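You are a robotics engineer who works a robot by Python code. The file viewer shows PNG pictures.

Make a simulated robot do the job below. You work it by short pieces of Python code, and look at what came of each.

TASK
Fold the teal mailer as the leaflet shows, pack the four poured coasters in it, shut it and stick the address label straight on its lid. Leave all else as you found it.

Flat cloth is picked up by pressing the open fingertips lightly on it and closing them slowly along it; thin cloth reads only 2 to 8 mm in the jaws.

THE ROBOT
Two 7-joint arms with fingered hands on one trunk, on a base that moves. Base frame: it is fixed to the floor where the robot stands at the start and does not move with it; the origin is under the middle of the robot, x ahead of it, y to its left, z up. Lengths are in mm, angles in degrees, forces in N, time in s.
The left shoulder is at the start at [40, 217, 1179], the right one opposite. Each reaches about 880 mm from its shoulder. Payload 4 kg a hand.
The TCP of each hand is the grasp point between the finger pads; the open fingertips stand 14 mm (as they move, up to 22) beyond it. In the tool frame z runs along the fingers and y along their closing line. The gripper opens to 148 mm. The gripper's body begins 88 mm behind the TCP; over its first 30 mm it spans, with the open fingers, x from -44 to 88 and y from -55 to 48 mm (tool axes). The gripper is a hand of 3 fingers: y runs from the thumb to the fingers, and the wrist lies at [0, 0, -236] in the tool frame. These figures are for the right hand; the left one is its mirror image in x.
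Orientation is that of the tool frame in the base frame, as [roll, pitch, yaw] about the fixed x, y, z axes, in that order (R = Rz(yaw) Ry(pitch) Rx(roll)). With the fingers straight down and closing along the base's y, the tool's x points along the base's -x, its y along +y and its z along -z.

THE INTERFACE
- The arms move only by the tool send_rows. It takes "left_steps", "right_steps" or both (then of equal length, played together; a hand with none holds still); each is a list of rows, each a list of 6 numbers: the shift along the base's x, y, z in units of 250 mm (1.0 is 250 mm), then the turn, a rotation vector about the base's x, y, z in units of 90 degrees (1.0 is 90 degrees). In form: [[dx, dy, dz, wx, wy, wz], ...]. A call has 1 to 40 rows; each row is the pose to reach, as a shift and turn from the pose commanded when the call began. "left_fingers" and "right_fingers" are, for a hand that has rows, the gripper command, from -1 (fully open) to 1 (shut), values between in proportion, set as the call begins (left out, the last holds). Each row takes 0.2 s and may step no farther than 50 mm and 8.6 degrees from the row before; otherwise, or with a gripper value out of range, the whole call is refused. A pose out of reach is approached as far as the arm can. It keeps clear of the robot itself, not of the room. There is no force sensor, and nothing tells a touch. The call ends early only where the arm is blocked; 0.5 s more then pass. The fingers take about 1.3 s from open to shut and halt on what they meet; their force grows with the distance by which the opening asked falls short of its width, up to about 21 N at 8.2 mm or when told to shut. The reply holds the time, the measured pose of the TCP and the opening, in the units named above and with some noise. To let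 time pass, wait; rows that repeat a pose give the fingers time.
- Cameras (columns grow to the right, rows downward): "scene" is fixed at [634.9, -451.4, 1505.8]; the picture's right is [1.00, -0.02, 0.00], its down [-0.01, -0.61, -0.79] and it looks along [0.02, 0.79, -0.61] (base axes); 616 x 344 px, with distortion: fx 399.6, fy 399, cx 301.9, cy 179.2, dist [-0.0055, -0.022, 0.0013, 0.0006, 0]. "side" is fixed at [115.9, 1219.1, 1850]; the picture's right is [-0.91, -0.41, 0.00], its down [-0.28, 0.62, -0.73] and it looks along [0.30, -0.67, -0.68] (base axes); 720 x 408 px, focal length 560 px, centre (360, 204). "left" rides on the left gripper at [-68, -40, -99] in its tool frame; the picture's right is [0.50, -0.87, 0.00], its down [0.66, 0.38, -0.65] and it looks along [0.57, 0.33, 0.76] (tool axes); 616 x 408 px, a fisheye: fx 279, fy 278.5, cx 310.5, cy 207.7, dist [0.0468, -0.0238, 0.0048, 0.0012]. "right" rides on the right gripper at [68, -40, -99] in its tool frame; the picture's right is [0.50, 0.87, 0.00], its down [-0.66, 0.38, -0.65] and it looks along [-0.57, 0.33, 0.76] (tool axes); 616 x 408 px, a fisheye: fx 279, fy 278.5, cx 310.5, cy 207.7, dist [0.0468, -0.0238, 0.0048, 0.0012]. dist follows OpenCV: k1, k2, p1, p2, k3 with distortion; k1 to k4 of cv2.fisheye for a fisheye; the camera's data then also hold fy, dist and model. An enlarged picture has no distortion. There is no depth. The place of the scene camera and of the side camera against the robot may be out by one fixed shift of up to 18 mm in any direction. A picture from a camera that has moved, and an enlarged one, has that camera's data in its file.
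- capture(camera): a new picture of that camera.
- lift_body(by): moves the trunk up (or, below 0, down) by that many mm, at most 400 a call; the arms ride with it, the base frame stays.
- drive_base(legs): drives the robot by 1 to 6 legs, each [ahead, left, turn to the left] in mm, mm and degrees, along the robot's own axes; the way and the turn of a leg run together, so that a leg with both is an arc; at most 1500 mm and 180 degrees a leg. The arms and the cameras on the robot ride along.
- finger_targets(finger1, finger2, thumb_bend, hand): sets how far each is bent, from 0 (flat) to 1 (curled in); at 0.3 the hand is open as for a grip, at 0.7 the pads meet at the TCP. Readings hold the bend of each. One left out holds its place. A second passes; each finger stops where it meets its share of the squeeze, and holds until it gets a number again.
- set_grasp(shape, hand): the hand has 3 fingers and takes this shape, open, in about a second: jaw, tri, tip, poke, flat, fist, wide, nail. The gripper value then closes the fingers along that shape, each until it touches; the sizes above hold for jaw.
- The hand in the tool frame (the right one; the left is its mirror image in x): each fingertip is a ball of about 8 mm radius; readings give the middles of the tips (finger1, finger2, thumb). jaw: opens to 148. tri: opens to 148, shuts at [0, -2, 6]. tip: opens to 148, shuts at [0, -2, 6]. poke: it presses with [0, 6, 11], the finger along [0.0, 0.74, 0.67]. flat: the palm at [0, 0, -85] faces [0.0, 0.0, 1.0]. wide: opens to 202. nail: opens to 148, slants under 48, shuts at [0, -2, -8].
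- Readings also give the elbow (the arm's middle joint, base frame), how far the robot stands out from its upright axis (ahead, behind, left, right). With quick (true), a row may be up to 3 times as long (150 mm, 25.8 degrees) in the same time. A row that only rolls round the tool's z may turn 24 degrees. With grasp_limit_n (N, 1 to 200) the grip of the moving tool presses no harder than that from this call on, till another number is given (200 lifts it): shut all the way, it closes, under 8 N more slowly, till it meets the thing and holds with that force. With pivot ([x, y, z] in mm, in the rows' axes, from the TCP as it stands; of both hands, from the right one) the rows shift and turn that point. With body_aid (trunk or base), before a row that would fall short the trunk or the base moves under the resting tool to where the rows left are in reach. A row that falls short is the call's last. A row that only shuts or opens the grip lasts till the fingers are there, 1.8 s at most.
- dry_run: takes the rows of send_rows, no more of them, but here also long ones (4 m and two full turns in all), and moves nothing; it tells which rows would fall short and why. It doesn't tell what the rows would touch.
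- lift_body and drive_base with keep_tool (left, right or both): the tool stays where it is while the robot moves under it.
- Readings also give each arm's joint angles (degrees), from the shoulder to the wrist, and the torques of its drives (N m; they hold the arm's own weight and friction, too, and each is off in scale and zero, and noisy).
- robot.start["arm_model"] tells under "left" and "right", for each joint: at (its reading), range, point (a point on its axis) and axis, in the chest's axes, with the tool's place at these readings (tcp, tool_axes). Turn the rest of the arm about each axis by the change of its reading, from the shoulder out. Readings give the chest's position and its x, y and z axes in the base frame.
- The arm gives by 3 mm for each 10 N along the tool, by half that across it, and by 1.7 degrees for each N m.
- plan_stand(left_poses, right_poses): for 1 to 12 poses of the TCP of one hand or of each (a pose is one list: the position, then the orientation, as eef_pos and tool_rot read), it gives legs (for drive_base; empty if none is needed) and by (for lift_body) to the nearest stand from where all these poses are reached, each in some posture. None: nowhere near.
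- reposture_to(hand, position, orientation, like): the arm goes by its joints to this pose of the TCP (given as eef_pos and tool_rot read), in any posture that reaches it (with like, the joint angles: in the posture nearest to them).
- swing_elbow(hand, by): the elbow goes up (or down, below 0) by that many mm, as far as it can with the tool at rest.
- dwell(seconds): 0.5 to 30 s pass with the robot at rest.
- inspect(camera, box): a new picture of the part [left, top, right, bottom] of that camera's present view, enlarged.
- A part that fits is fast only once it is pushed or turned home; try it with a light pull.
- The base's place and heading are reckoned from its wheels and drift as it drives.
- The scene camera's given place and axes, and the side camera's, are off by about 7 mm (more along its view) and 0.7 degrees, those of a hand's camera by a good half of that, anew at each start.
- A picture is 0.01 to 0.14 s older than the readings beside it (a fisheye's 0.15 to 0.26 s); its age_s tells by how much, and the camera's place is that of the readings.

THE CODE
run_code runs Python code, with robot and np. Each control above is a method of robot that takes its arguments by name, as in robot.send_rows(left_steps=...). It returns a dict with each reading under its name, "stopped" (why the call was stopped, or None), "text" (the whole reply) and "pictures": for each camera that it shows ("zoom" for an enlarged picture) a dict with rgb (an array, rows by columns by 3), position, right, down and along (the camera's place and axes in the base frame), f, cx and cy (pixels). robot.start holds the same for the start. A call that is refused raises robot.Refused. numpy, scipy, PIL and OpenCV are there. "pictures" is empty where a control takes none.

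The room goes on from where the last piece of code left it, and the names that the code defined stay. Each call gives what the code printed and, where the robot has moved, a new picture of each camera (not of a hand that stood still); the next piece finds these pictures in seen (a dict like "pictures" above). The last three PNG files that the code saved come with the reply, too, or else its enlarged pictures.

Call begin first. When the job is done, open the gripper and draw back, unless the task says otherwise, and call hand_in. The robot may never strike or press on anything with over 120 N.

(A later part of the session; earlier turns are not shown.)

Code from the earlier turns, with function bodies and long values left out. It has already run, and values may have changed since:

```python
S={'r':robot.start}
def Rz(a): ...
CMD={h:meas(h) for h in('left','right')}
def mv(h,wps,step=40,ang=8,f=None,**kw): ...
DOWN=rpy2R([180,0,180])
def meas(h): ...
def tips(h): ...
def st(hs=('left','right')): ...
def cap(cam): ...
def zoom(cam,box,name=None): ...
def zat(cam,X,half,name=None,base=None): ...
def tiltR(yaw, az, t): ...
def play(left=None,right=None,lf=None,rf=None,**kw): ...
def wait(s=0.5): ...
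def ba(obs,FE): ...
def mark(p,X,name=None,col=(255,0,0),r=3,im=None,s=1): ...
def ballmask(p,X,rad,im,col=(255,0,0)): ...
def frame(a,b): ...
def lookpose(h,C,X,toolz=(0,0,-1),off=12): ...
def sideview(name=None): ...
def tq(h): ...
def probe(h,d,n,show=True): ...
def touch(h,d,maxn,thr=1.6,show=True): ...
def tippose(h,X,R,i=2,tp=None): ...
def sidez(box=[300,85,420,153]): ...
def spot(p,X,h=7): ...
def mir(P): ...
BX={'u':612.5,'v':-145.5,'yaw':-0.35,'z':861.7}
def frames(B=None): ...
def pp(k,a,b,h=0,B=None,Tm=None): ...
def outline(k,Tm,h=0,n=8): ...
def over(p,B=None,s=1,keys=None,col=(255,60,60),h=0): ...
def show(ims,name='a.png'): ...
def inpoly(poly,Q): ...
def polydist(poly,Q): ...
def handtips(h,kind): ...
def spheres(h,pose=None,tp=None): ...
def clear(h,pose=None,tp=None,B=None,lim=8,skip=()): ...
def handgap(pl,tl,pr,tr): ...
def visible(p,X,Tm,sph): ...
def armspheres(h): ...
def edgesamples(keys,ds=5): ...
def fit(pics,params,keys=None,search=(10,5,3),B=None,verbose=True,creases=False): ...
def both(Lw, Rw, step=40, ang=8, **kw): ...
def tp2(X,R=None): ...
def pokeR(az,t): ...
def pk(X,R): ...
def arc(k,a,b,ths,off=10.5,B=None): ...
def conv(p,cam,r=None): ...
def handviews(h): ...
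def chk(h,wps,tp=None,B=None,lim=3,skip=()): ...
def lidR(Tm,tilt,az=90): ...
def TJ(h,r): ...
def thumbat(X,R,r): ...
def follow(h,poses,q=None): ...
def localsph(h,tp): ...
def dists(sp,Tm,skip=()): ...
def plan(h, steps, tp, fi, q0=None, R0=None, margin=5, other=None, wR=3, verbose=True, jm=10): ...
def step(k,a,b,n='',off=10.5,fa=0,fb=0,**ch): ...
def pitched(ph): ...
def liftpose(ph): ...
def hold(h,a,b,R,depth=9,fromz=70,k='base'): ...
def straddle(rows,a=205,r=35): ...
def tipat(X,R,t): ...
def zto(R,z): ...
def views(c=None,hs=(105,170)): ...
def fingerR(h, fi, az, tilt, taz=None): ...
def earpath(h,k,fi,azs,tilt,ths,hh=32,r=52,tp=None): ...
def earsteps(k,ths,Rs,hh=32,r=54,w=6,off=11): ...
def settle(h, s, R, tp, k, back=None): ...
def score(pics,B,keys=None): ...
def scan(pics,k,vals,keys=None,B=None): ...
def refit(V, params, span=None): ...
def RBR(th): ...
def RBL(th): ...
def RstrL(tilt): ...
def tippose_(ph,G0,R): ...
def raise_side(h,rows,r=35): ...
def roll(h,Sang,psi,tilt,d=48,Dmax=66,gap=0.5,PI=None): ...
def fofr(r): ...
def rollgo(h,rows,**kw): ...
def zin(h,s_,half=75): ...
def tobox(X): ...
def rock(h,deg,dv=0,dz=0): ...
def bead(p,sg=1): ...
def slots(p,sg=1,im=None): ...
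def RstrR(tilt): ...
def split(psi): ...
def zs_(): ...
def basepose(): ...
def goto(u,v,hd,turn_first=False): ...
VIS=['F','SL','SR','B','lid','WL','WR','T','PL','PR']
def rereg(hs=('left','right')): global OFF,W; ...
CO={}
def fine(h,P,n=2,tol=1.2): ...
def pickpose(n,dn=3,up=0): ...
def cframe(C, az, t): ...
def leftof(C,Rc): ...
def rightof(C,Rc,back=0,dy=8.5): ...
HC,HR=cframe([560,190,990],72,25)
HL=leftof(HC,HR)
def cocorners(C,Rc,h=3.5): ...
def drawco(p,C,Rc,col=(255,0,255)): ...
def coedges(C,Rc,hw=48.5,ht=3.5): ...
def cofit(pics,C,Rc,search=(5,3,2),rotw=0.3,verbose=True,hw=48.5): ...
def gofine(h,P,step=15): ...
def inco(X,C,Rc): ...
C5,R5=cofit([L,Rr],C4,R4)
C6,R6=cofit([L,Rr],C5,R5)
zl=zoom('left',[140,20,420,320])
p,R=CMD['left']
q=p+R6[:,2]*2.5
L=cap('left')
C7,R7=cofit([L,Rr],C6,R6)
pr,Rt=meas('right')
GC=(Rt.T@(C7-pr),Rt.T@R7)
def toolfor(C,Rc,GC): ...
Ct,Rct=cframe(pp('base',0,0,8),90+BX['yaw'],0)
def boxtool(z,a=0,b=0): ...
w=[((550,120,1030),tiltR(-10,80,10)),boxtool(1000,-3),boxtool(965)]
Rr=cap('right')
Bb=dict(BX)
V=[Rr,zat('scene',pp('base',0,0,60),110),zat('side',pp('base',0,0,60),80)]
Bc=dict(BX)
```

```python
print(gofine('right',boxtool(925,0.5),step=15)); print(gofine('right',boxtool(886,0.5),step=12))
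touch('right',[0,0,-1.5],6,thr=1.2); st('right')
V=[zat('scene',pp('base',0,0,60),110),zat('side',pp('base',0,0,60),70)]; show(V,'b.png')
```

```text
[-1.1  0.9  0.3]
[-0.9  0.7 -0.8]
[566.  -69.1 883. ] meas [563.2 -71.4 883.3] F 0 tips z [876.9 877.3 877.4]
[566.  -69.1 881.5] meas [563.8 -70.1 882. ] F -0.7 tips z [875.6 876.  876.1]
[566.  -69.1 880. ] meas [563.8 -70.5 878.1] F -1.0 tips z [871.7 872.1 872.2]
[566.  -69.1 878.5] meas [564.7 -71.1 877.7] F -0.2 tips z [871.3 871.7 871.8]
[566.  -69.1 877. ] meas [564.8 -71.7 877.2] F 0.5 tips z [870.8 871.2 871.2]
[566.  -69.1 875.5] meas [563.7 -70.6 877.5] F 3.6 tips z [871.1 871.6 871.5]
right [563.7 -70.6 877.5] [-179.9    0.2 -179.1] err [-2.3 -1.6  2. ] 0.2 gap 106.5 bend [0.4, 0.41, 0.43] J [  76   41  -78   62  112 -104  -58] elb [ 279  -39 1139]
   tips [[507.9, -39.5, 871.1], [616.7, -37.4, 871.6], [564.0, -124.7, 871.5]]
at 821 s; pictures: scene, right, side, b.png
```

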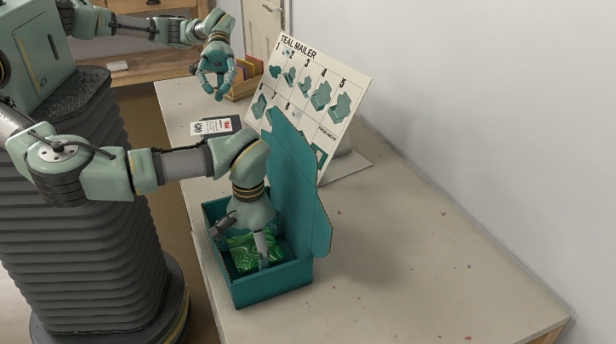

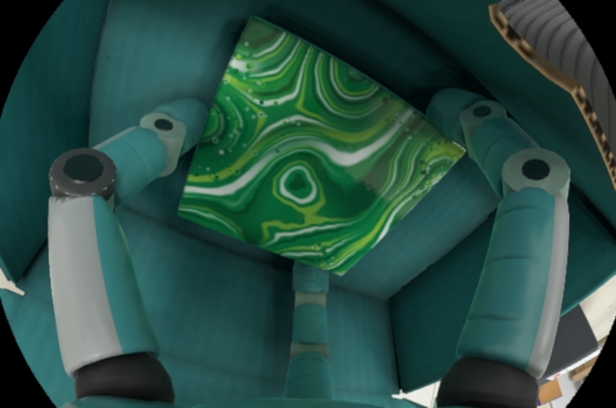

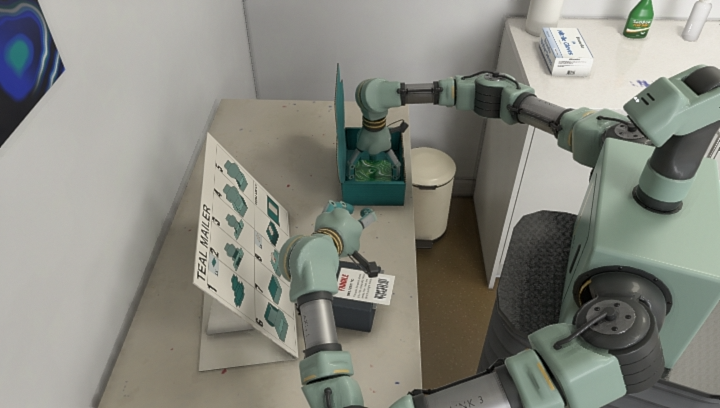

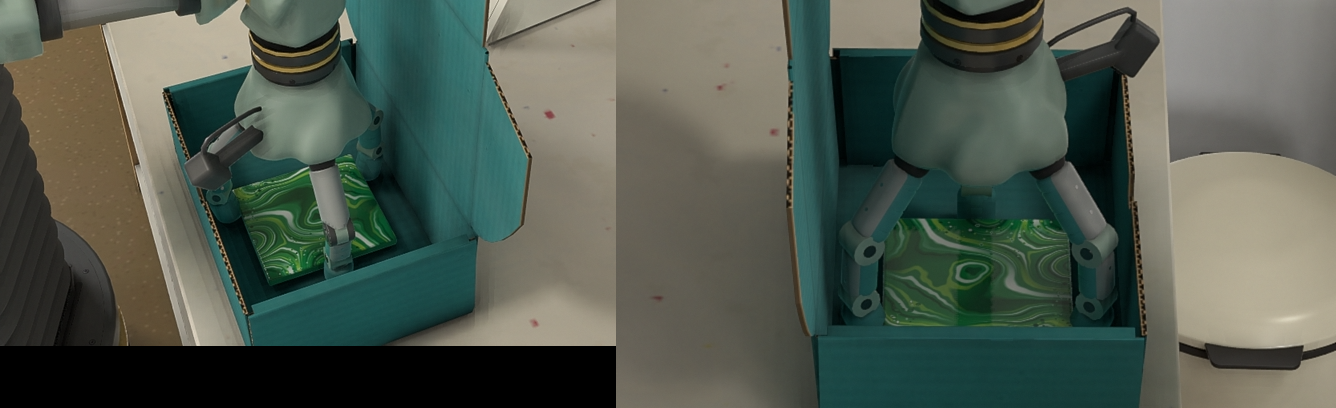

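```python
p,R=CMD['right']; p=p.copy(); p[2]=878.3
play(right=[(p,R)]*2); play(right=[(p,R)]*3,rf=fofr(69)); wait(0.6); st('right'); print(np.array(S['r']['right_fingertips']))
R0=cap('right')
mv('right',[(p+[0,0,15],R)],step=8); mv('right',[(p+[0,0,110],R)],step=20)
Rr=cap('right'); V=[zat('scene',pp('base',0,0,60),110),zat('side',pp('base',0,0,60),70)]
Ct,Rct=cframe(pp('base',0,0,4.8),90+BX['yaw'],0); Cs,Rs=cofit([R0,Rr],Ct,Rct,search=(6,4,2)); print(Cs,tobox(Cs))
show([R0,drawco(Rr,Cs,Rs)],'a.png'); show(V,'b.png')
```

```text
right [564.3 -71.9 877.7] [-179.9    0.  -179.1] err [-1.7 -2.9 -0.6] 0.1 gap 123.1 bend [0.37, 0.37, 0.37] J [  76   41  -78   62  112 -105  -58] elb [ 279  -39 1140]
   tips [[504.2, -38.7, 871.8], [623.4, -36.8, 871.5], [565.4, -140.9, 871.9]]
[[ 59.5  34.2   5.8]
 [-59.7  34.2   6.1]
 [  0.  -69.    5.9]]
shift/rot in coaster frame [-1.   1.1 -1.2 -1.5  5.7 -0.5] [(50, 0.26), (35, 0.45)]
[561.7 -70.1 865.3] [-1.   1.1  3.6]
at 826 s; pictures: scene, right, side, a.png, b.png
```

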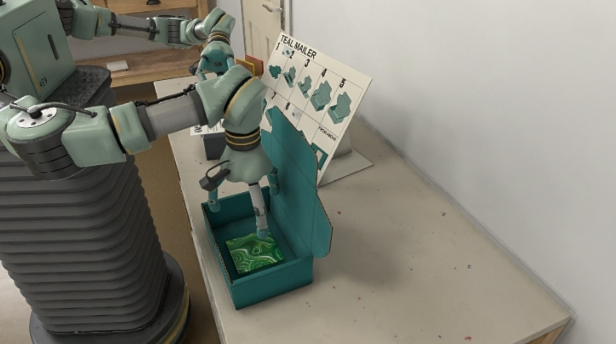

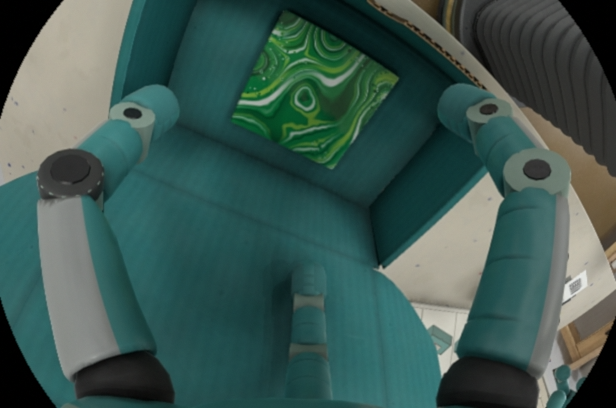

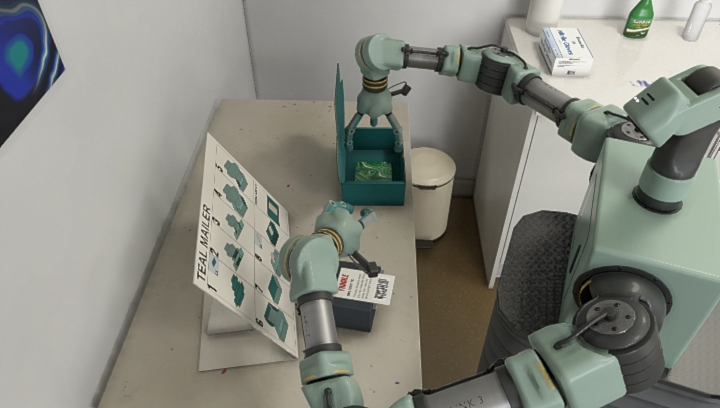

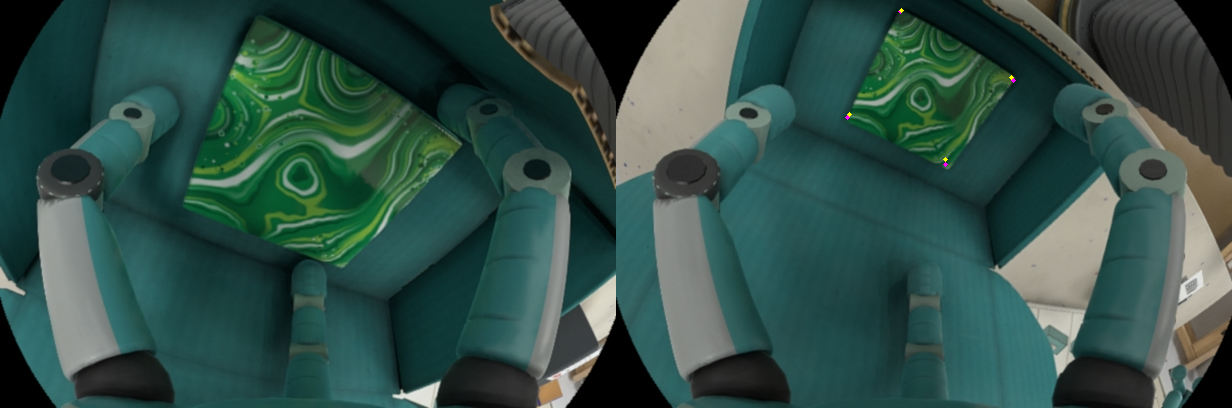

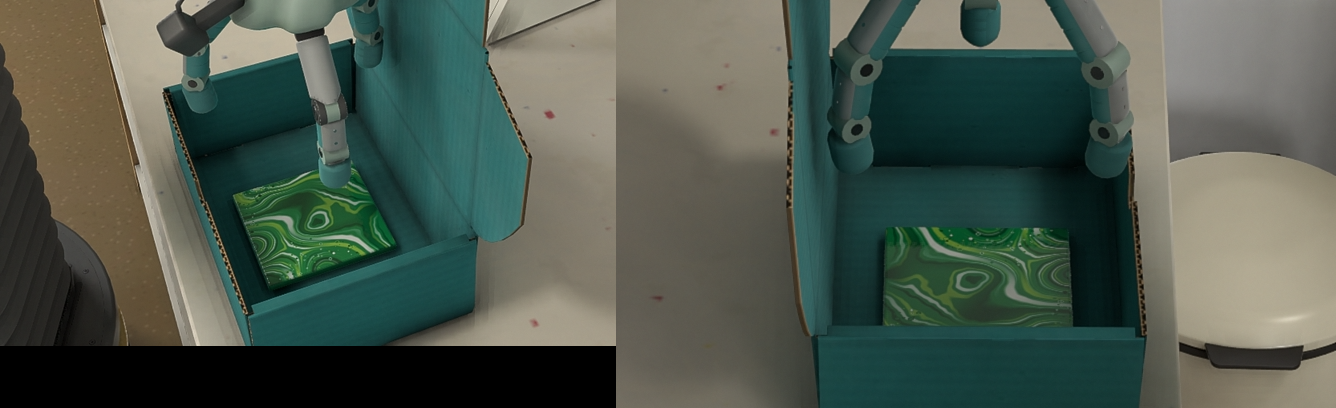

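```python
RW=((510,60,1070),tiltR(-15,75,15))
VIA1=((650,560,1100),Rz(-130)@DOWN); VIA2=((600,330,1080),tiltR(-185,-108,35))
def corack(n):
    c=CO[n]; z_=c['n']/np.linalg.norm(c['n']); y=np.array([0,0,1.]); y=y-z_*(y@z_); y/=np.linalg.norm(y); return c['top']-y*48.5,np.array([np.cross(y,z_),y,z_]).T
def topick(n):
    p,R=CMD['right']; mv('right',[(p+[-10,0,50],R),RW],step=35)
    P=pickpose(n,5,60); mv('left',[VIA2,VIA1,(P[0]+[0,0,40],P[1]),P],f=0.56,grasp_limit_n=200)
    print(gofine('left',pickpose(n,5,30)))
    L=cap('left'); C,Rc=corack(n); C1,R1=cofit([L],C,Rc,rotw=1.); print(inco(tips('left'),C1,R1).round(1)); return L,C1,R1
L,C1,R1=topick('blue'); show([drawco(L,C1,R1)],'a.png')
```

```text
[ 0.3  0.2 -0.3]
shift/rot in coaster frame [-0.2  1.1  0.1  0.1 -0.  -0.1] [(44, 0.04)]
[[-20.8  55.6  17. ]
 [ 21.1  55.9  17.1]
 [ -0.4  56.3 -20.1]]
at 836 s; pictures: scene, right, left, side, a.png
```

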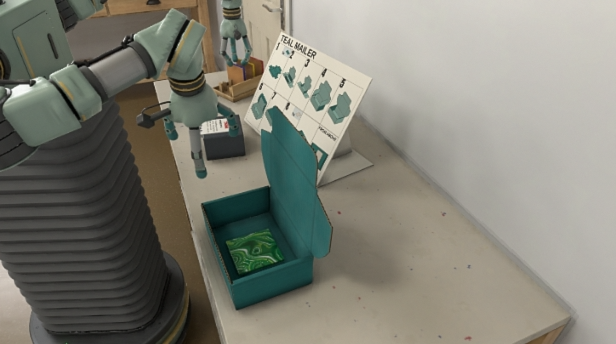

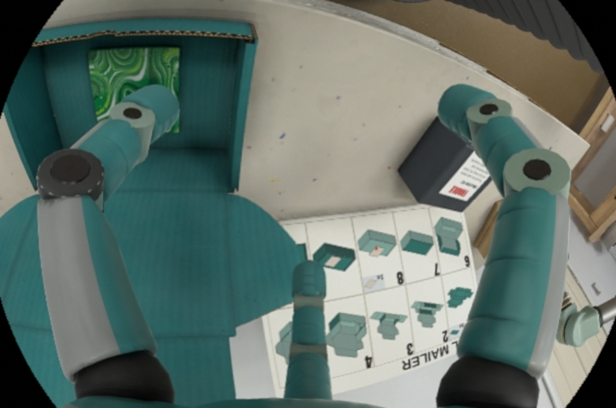

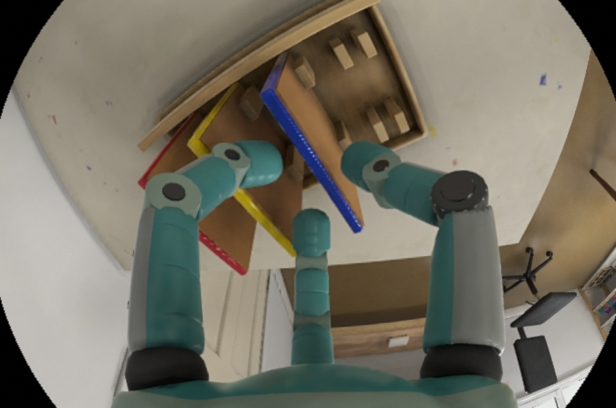

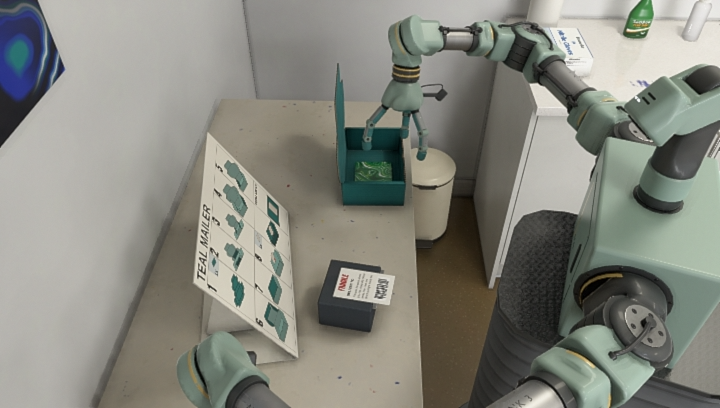

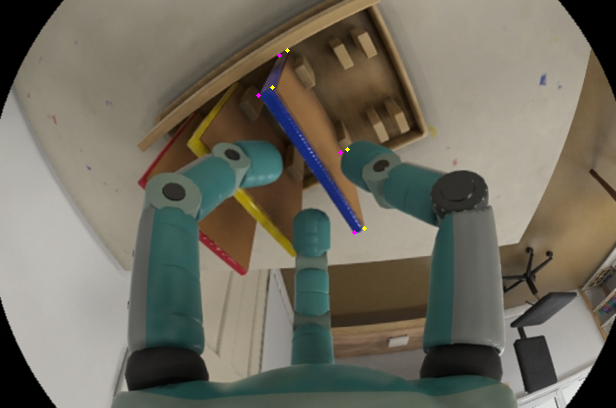

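```python
def pick(n):
    off=np.clip(CMD['left'][0]-meas('left')[0],-2,2); R=pickpose(n)[1]
    mv('left',[(pickpose(n,5)[0]+off,R),(pickpose(n,3.5,-1)[0]+off,R)],step=10)
    play(left=[CMD['left']]*2,lf=1.0,grasp_limit_n=200); wait(0.5); g=S['r']['left_finger_gap']; print('gap',g)
    if not 6<g<12: return False
    p,R=CMD['left']; mv('left',[(p+[0,0,30],R)],step=10)
    L=cap('left'); C,Rc=corack(n); C1,R1=cofit([L],C+[0,0,30],Rc,rotw=1.,search=(6,4,2)); ti=inco(tips('left'),C1,R1); print(ti.round(1))
    if not 20<ti[2,1]<36: return False
    mv('left',[(p+[0,0,130],R)],step=20)
    mv('left',[VIA1,VIA2],step=30,ang=7); mv('left',[HL],step=25,ang=6); print(fine('left',HL),S['r']['left_finger_gap']); return True
def meet():
    pre=rightof(HC,HR,60); mv('right',[((520,130,1065),pre[1]),pre],step=30,f=-0.88)
    C1,R1=cofit([cap('left'),cap('right')],HC+HR@[0,-3,-1.5],HR); return C1,R1
if pick('blue'):
    C1,R1=meet(); L=cap('left'); Rr=cap('right'); show([drawco(L,C1,R1),drawco(Rr,C1,R1)],'a.png')
```

```text
gap 9.4
shift/rot in coaster frame [ 0.  -0.9  0.4 -0.4 -0.4 -0.4] [(37, 0.01)]
[[ -6.8  28.1   6.9]
 [  2.9  27.    7. ]
 [  0.   27.5 -10.9]]
[-1.5 -0.   0.5] 9.4
shift/rot in coaster frame [ 1.   1.9 -1.8  0.1 -1.4 -0.7] [(39, 0.02), (47, 0.18)]
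at 851 s; pictures: scene, right, left, side, a.png
```

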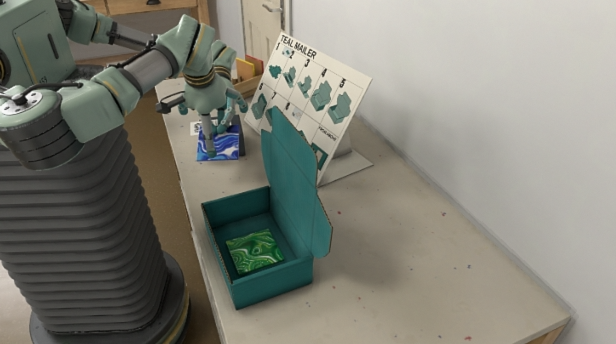

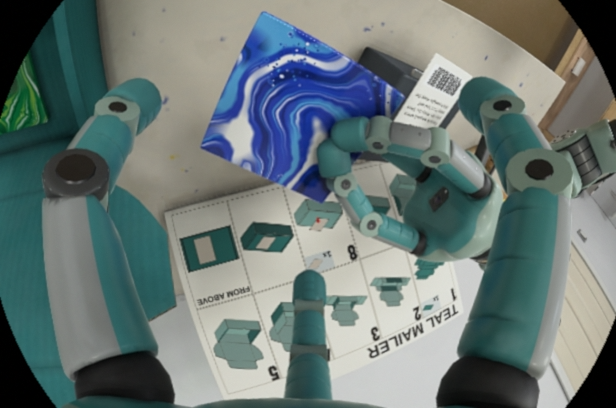

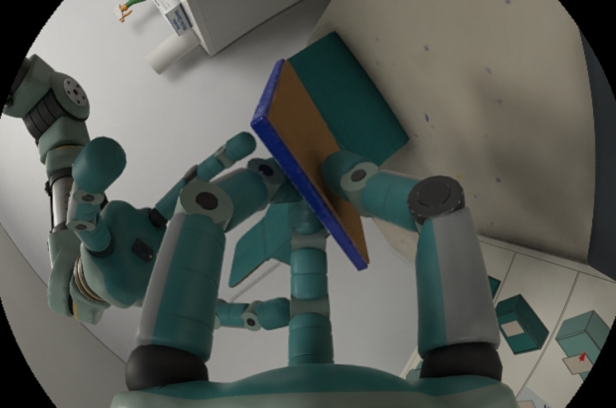

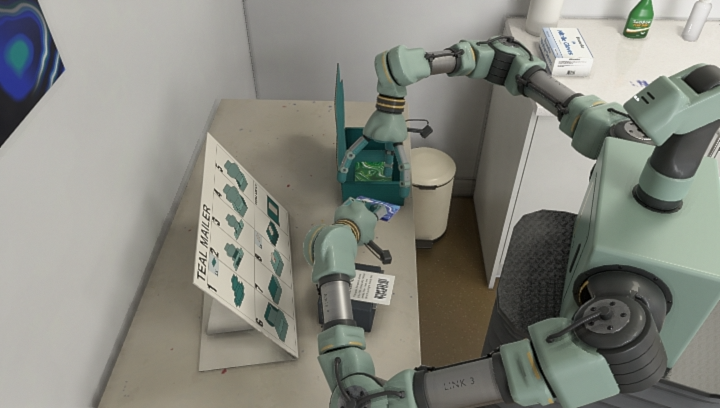

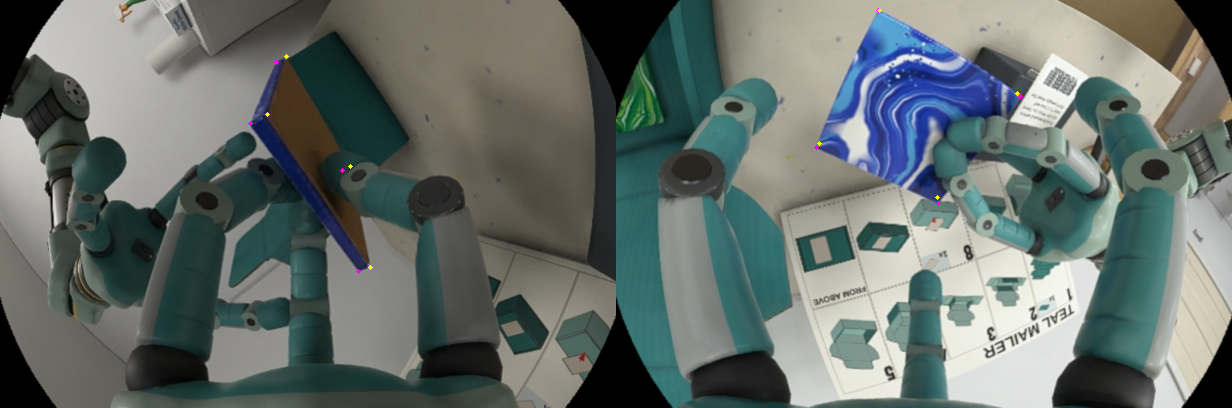

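```python
def take(C1,R1):
    print(gofine('right',rightof(C1,R1,0,dy=4)))
    play(right=[CMD['right']]*2,rf=fofr(72))
    for it in range(2):
        T=[]
        for k in range(2):
            wait(0.5); C2,R2=cofit([cap('left'),cap('right')],C1,R1,verbose=False); T.append(inco(tips('right'),C2,R2))
        T=np.mean(T,0); print(T.round(1).tolist()); C1,R1=C2,R2
        e=np.array([(T[0,0]+T[1,0])/2,T[2,1]+69,T[:,2].mean()+0.7])
        if abs(e[0])<1.3 and abs(e[1])<2.5 and abs(e[2])<0.9: break
        p,R=CMD['right']; mv('right',[(p-R2@e*0.8,R)])
    play(right=[CMD['right']]*2,rf=1.0,grasp_limit_n=12); wait(0.6); print(np.array(S['r']['right_fingertips']).tolist())
    C2,R2=cofit([cap('left'),cap('right')],C1,R1); print(inco(tips('right'),C2,R2).round(1).tolist())
    zl=zoom('left',[140,20,420,320]); show([zl],'a.png'); return C2,R2
C2,R2=take(C1,R1)
```

```text
[ 0.3 -0.3 -0.5]
[[-63.3, 40.0, 0.3], [61.4, 39.7, -0.9], [-0.9, -66.8, -0.5]]
[[54.0, 29.8, 7.0], [-53.5, 29.9, 6.3], [0.3, -57.3, 6.0]]
shift/rot in coaster frame [ 0.1  0.  -0.3 -0.  -0.4  0. ] [(12, 0.17), (32, 0.11)]
[[-54.6, 33.7, -0.8], [52.9, 33.8, -0.8], [-0.9, -53.4, 0.3]]
at 858 s; pictures: scene, right, side, a.png
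```

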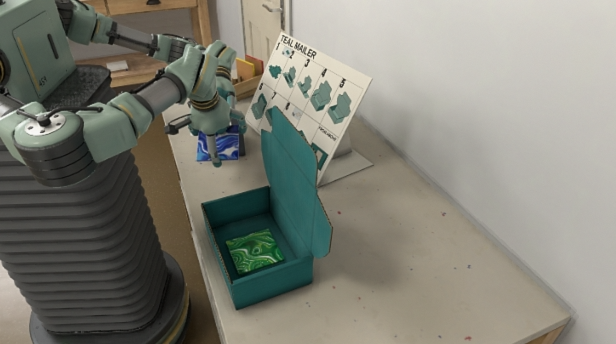

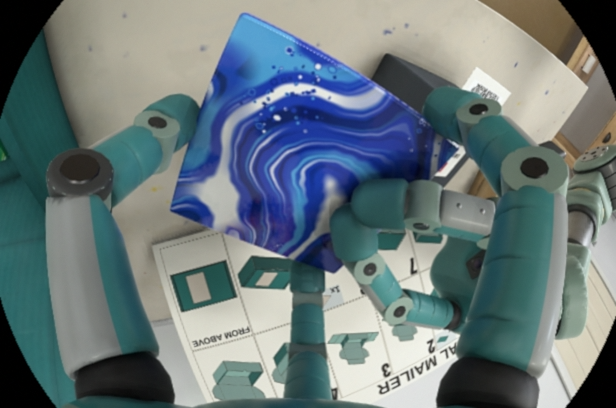

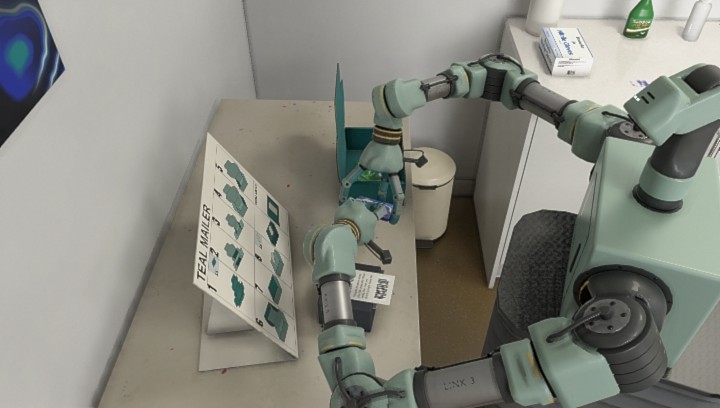

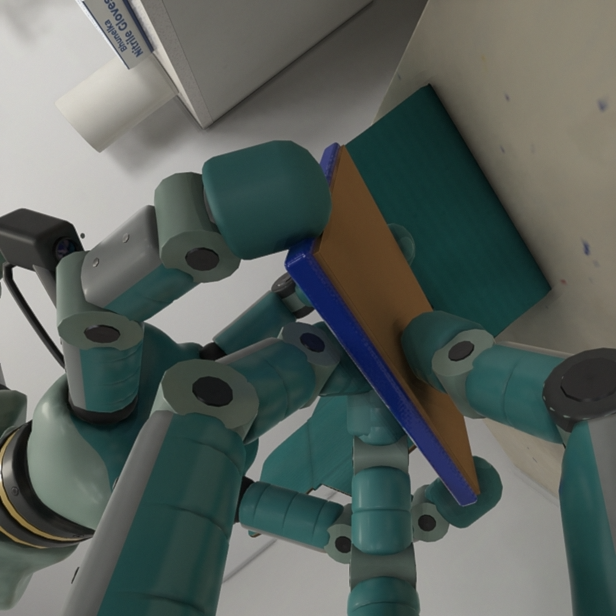

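```python
def letgo(C2,R2):
    t0=np.array(S['r']['right_fingertips'])
    play(left=[CMD['left']]*2,lf=0.66); wait(1.5); t1=np.array(S['r']['right_fingertips']); print(t1.tolist())
    C5,R5=cofit([cap('left'),cap('right')],C2,R2); tr=inco(tips('right'),C5,R5); tl=inco(tips('left'),C5,R5); print(tr.round(1).tolist(),tl.round(1).tolist())
    if np.abs(t1-t0).max()>4 or np.abs(tr[:,2]+1).max()>3.5: print('CHECK'); return False
    p,R=CMD['left']; q=p-R5[:,2]*((tl[:2,2].mean()+tl[2,2])/2)
    mv('left',[(q,R),(q+R5[:,1]*40,R)],step=10); mv('left',[(q+R5[:,1]*100+[0,0,20],R)],step=25); t2=np.array(S['r']['right_fingertips']); print(t2.tolist())
    return np.abs(t2-t0).max()<5
def tobx():
    w=[((550,120,1030),tiltR(-10,80,10)),boxtool(1000,-3),boxtool(965)]
    mv('right',w,step=20,ang=5); print(gofine('right',boxtool(925,0.5),step=15)); print(np.array(S['r']['right_fingertips']).tolist())
ok=letgo(C2,R2); print(ok)
if ok:
    tobx(); print(gofine('right',boxtool(893,0.5),step=12))
    V=[zat('scene',pp('base',0,0,30),70),zat('side',pp('base',0,0,40),55)]; show(V,'b.png')
```

```text
[[54.0, 29.8, 7.0], [-54.1, 30.9, 6.4], [0.3, -57.3, 6.0]]
shift/rot in coaster frame [-0.1  0.3 -0.6 -0.2 -0.3  0.1] [(18, 0.26), (29, 0.15)]
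[[-54.5, 33.4, -0.1], [53.6, 34.4, -0.8], [-0.9, -53.7, 0.4]] [[-18.8, 28.6, 17.8], [15.1, 30.3, 16.4], [-2.1, 28.5, -13.5]]
[[54.4, 30.7, 5.8], [-54.1, 30.9, 6.4], [0.3, -57.3, 6.0]]
True
[-0.   0.1 -0. ]
[[53.6, 32.5, 5.5], [-54.3, 31.7, 5.2], [0.1, -57.3, 7.3]]
[-0.5 -0.3  0.6]
at 873 s; pictures: scene, right, left, side, b.png
```

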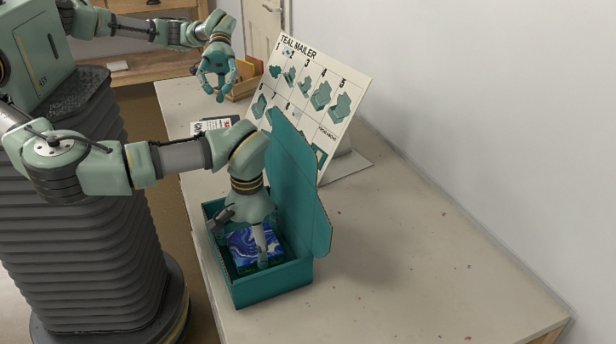

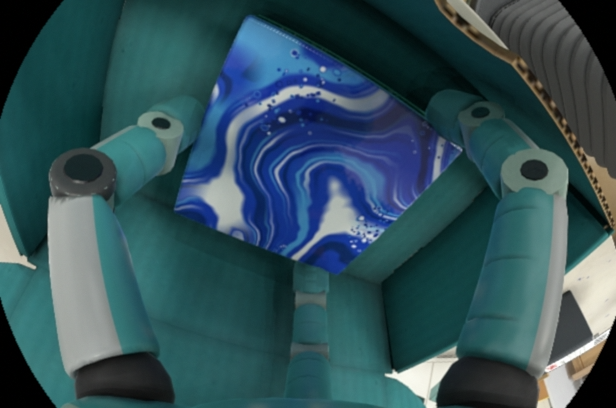

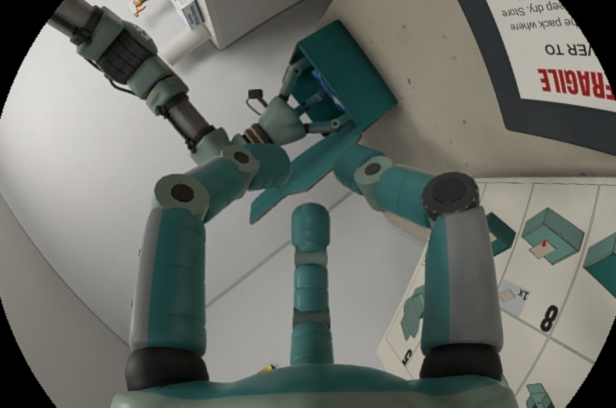

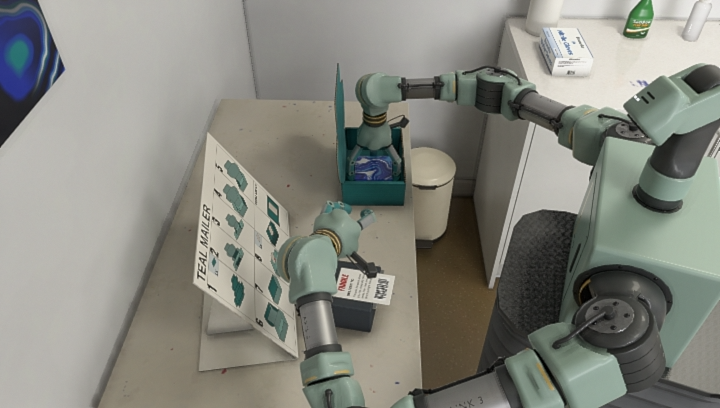

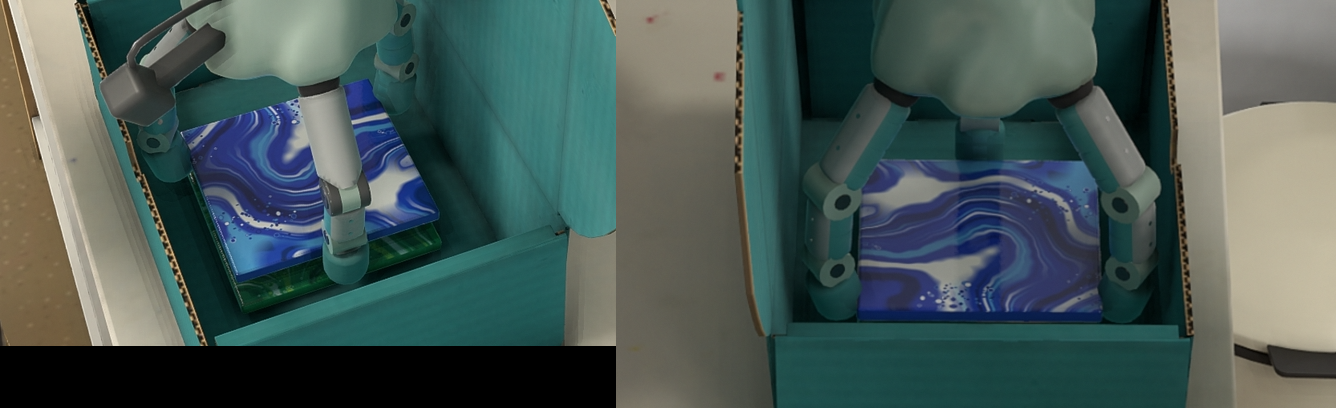

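```python
def setdown(i):
    zs=872+7*i
    p,R=CMD['right']; e=meas('right')[0][2]-p[2]; mv('right',[(np.r_[p[:2],zs+7-e],R)],step=6)
    hit=touch('right',[0,0,-1.5],6,thr=1.0)
    p,R=CMD['right']; p=p+[0,0,1.5 if hit else 0]
    play(right=[(p,R)]*2); play(right=[(p,R)]*3,rf=fofr(69)); wait(0.5); print(np.array(S['r']['right_fingertips']).tolist())
    mv('right',[(p+[0,0,15],R)],step=8); mv('right',[(np.r_[p[:2],990],R)],step=20)
    V=[zat('scene',pp('base',0,0,30),70),zat('side',pp('base',0,0,40),55)]; show(V,'b.png')
setdown(1)
```

```text
[565.3 -66.1 884.3] meas [563.7 -67.  885.8] F 0 tips z [880.3 880.4 878.6]
[565.3 -66.1 882.8] meas [562.4 -68.3 883.7] F 0.6 tips z [878.3 878.3 876.5]
[565.3 -66.1 881.3] meas [563.  -66.9 880.3] F 0.2 tips z [874.9 874.9 873.1]
[565.3 -66.1 879.8] meas [563.8 -67.5 879.8] F 1.7 tips z [874.3 874.4 872.2]
[565.3 -66.1 878.3] meas [563.9 -67.5 879.5] F 4.5 tips z [874.  873.6 871.9]
[[60.3, 35.0, 5.9], [-59.3, 33.8, 5.5], [-0.1, -68.9, 5.8]]
at 882 s; pictures: scene, right, side, b.png
```

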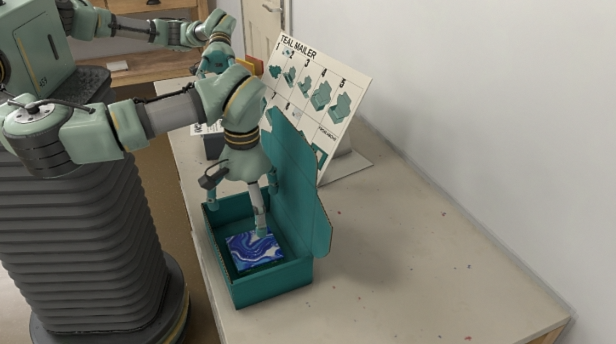

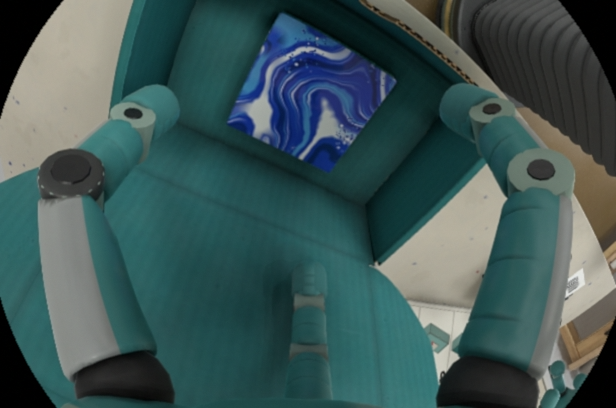

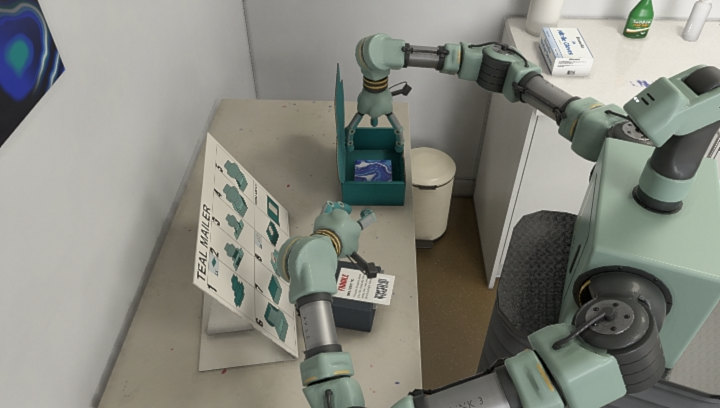

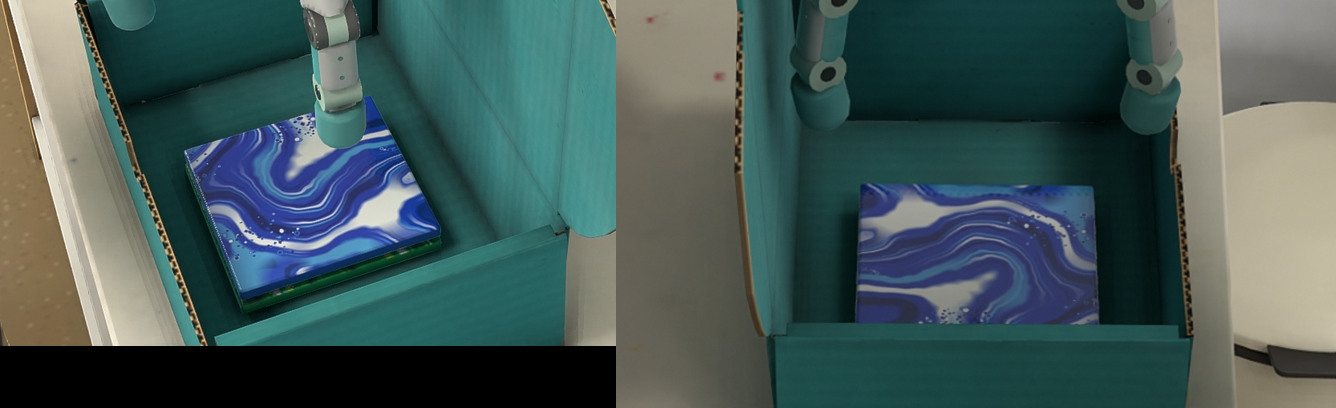

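```python
def fetch(n):
    L,C1,R1=topick(n); ti=inco(tips('left'),C1,R1)
    if not(14<ti[0,2]<21 and abs(ti[2,0])<4): print('CHECK'); show([drawco(L,C1,R1)],'a.png'); return
    if not pick(n): print('pick failed'); return
    C1,R1=meet()
    if np.linalg.norm(C1-HC)>8: print('CHECK pose'); return
    return take(C1,R1)
res=fetch('yellow')
```

```text
[-0.4 -0.5 -0.4]
shift/rot in coaster frame [-0.9 -2.8  0.5 -0.  -0.  -0.2] [(45, 0.09)]
[[-20.2  59.3  15.5]
 [ 21.3  61.2  16.1]
 [  0.5  60.6 -20.9]]
gap 10.3
shift/rot in coaster frame [-2.1  1.7 -0.1  0.2 -0.4 -1.1] [(37, 0.06)]
[[-3.4 27.2  8.6]
 [ 5.6 26.   7.2]
 [ 1.5 24.7 -9.7]]
[ 0.9  1.5 -0.3] 10.4
shift/rot in coaster frame [-0.9  0.1 -0.2 -1.8  2.3  0. ] [(35, 0.07), (20, 0.26)]
[-0.7 -1.2  0.6]
[[-62.6, 39.3, -0.2], [61.9, 40.7, 1.4], [0.3, -67.7, 1.8]]
[[-62.7, 39.4, -2.9], [61.8, 41.5, -1.9], [0.9, -67.3, -0.6]]
[[53.4, 28.3, 5.7], [-54.6, 29.1, 6.2], [0.0, -49.2, 7.0]]
shift/rot in coaster frame [-0.8  0.1 -1.1 -0.1 -0.1 -0.2] [(15, 0.04), (19, 0.2)]
[[-53.4, 31.4, 0.2], [54.6, 33.7, 0.0], [1.1, -45.3, -0.6]]
at 921 s; pictures: scene, right, left, side, a.png
```

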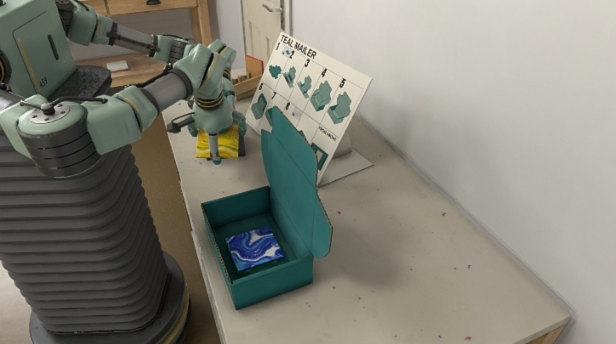

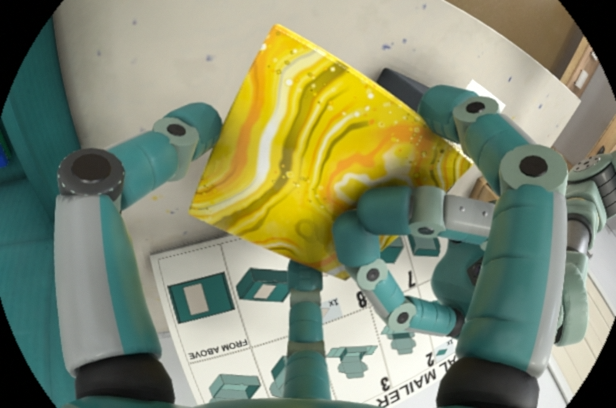

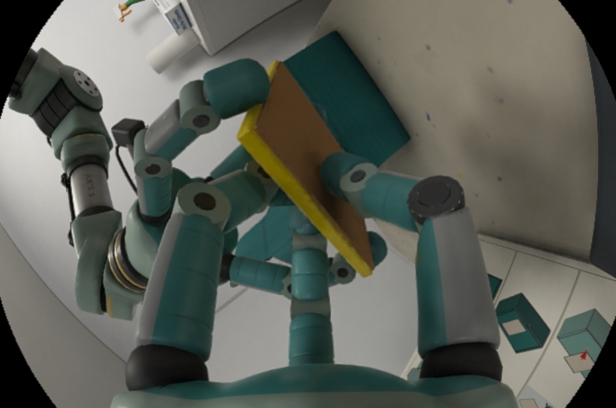

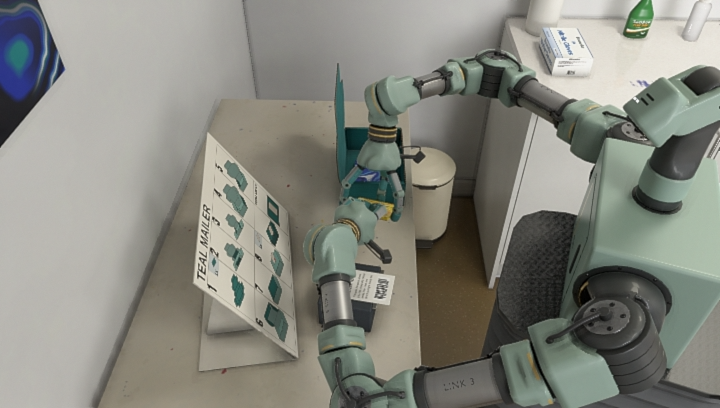

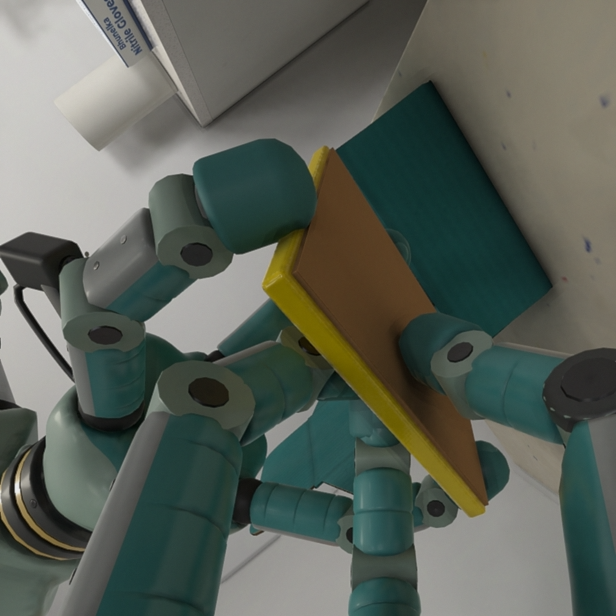

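```python
C2,R2=res; L=cap('left'); Rr=cap('right'); z=zat('scene',HC,50)
C3,R3=cofit([L,Rr,z],C2+R2@[0,8,0],R2,search=(7,5,3,2)); print(inco(tips('right'),C3,R3).round(1).tolist(),inco(tips('left'),C3,R3).round(1).tolist())
zr=zoom('right',[150,10,490,300])
show([drawco(L,C3,R3),drawco(Rr,C3,R3)],'a.png'); show([drawco(z,C3,R3),zr],'b.png')
```

```text
shift/rot in coaster frame [ 1.4  2.9 -0.   2.3  0.3  0.2] [(16, 0.22), (24, 0.25), (17, 0.55)]
[[-54.7, 20.7, -0.9], [53.3, 22.6, -0.5], [-0.5, -56.2, 1.6]] [[-6.1, 25.3, 10.7], [3.7, 22.8, 9.6], [0.1, 23.0, -7.8]]
at 921 s; pictures: a.png, b.png
```

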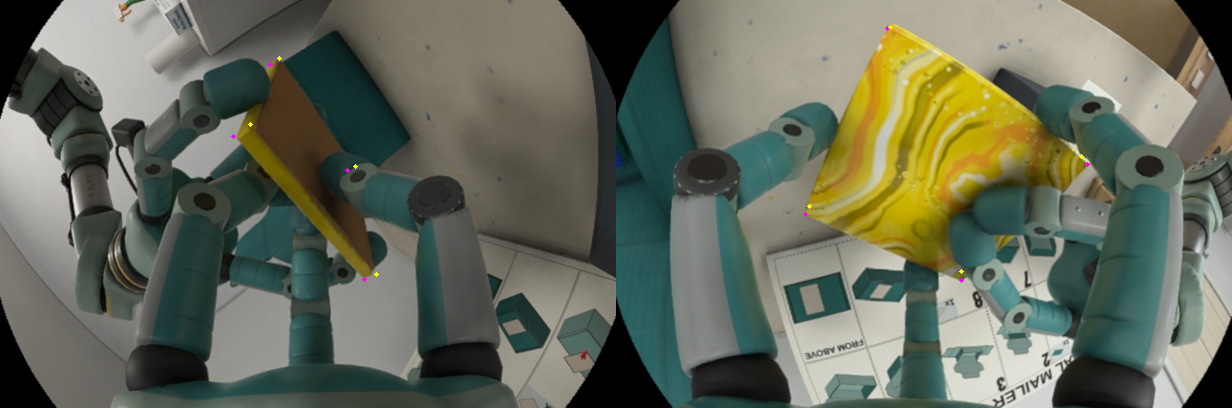

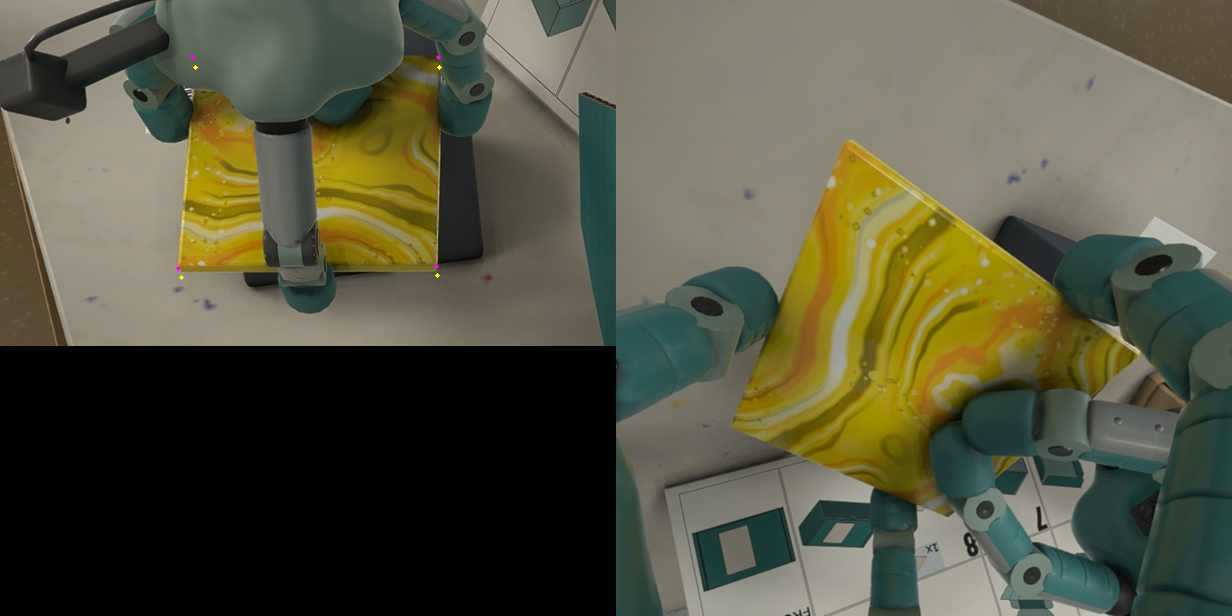

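```python
wait(2); print(S['r']['right_fingertips']); st()
play(left=[CMD['left']]*2,lf=0.72); wait(2); print(S['r']['right_fingertips']); st()
L=cap('left'); Rr=cap('right'); z=zat('scene',HC,50)
C4,R4=cofit([L,Rr,z],C3,R3,search=(5,3,2)); print(inco(tips('right'),C4,R4).round(1).tolist(),inco(tips('left'),C4,R4).round(1).tolist())
zl=zoom('left',[140,20,420,320]); show([drawco(z,C4,R4),zl],'b.png')
```

```text
[[53.4, 28.3, 5.7], [-54.6, 29.1, 6.2], [0.0, -49.2, 7.0]]
left [ 568.8  218.  1007.8] [115.2  -0.1 -17.6] err [-0.9 -1.5 -0.2] 0.5 gap 10.7 bend [0.71, 0.71, 0.66] J [ 59  24 -60  97 111 -59 -19] elb [ 553  685 1038]
   tips [[562.6, 215.3, 1011.3], [571.3, 210.7, 1008.8], [569.5, 219.4, 993.4]]
right [558.3 188.2 993.3] [156.5  -2.2 162.9] err [-2.4 -1.4  0.5] 0.3 gap 97.7 bend [0.42, 0.41, 0.48] J [ 88  41 -85  97 131 -91 -11] elb [ 291  -38 1196]
   tips [[515.8, 230.8, 1001.4], [619.3, 200.0, 997.1], [544.9, 148.1, 967.3]]
[[53.1, 27.0, 6.7], [-55.1, 28.6, 7.6], [0.0, -49.2, 7.0]]
left [ 569.   218.9 1009. ] [115.2  -0.1 -17.6] err [-0.6 -0.6  1. ] 0.5 gap 20.1 bend [0.65, 0.65, 0.65] J [ 59  24 -60  97 111 -59 -19] elb [ 555  686 1040]
   tips [[551.1, 214.8, 1014.8], [582.1, 205.7, 1014.3], [569.7, 220.9, 989.9]]
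right [559.2 187.  993.2] [156.6  -2.  163.1] err [-1.5 -2.6  0.4] 0.2 gap 98.1 bend [0.42, 0.41, 0.48] J [ 88  41 -85  97 131 -91 -11] elb [ 291  -38 1196]
   tips [[516.6, 228.7, 999.6], [620.6, 199.0, 995.7], [546.1, 146.7, 967.3]]
shift/rot in coaster frame [ 1.3 -1.4  0.8 -0.2  0.1 -0.4] [(17, 0.25), (28, 0.23), (26, 0.53)]
[[-54.8, 19.3, -2.4], [53.3, 23.3, -2.1], [-0.0, -55.6, 1.1]] [[-18.6, 24.4, 14.2], [13.6, 25.7, 15.0], [-1.4, 24.3, -12.4]]
at 926 s; pictures: scene, left, side, b.png
```

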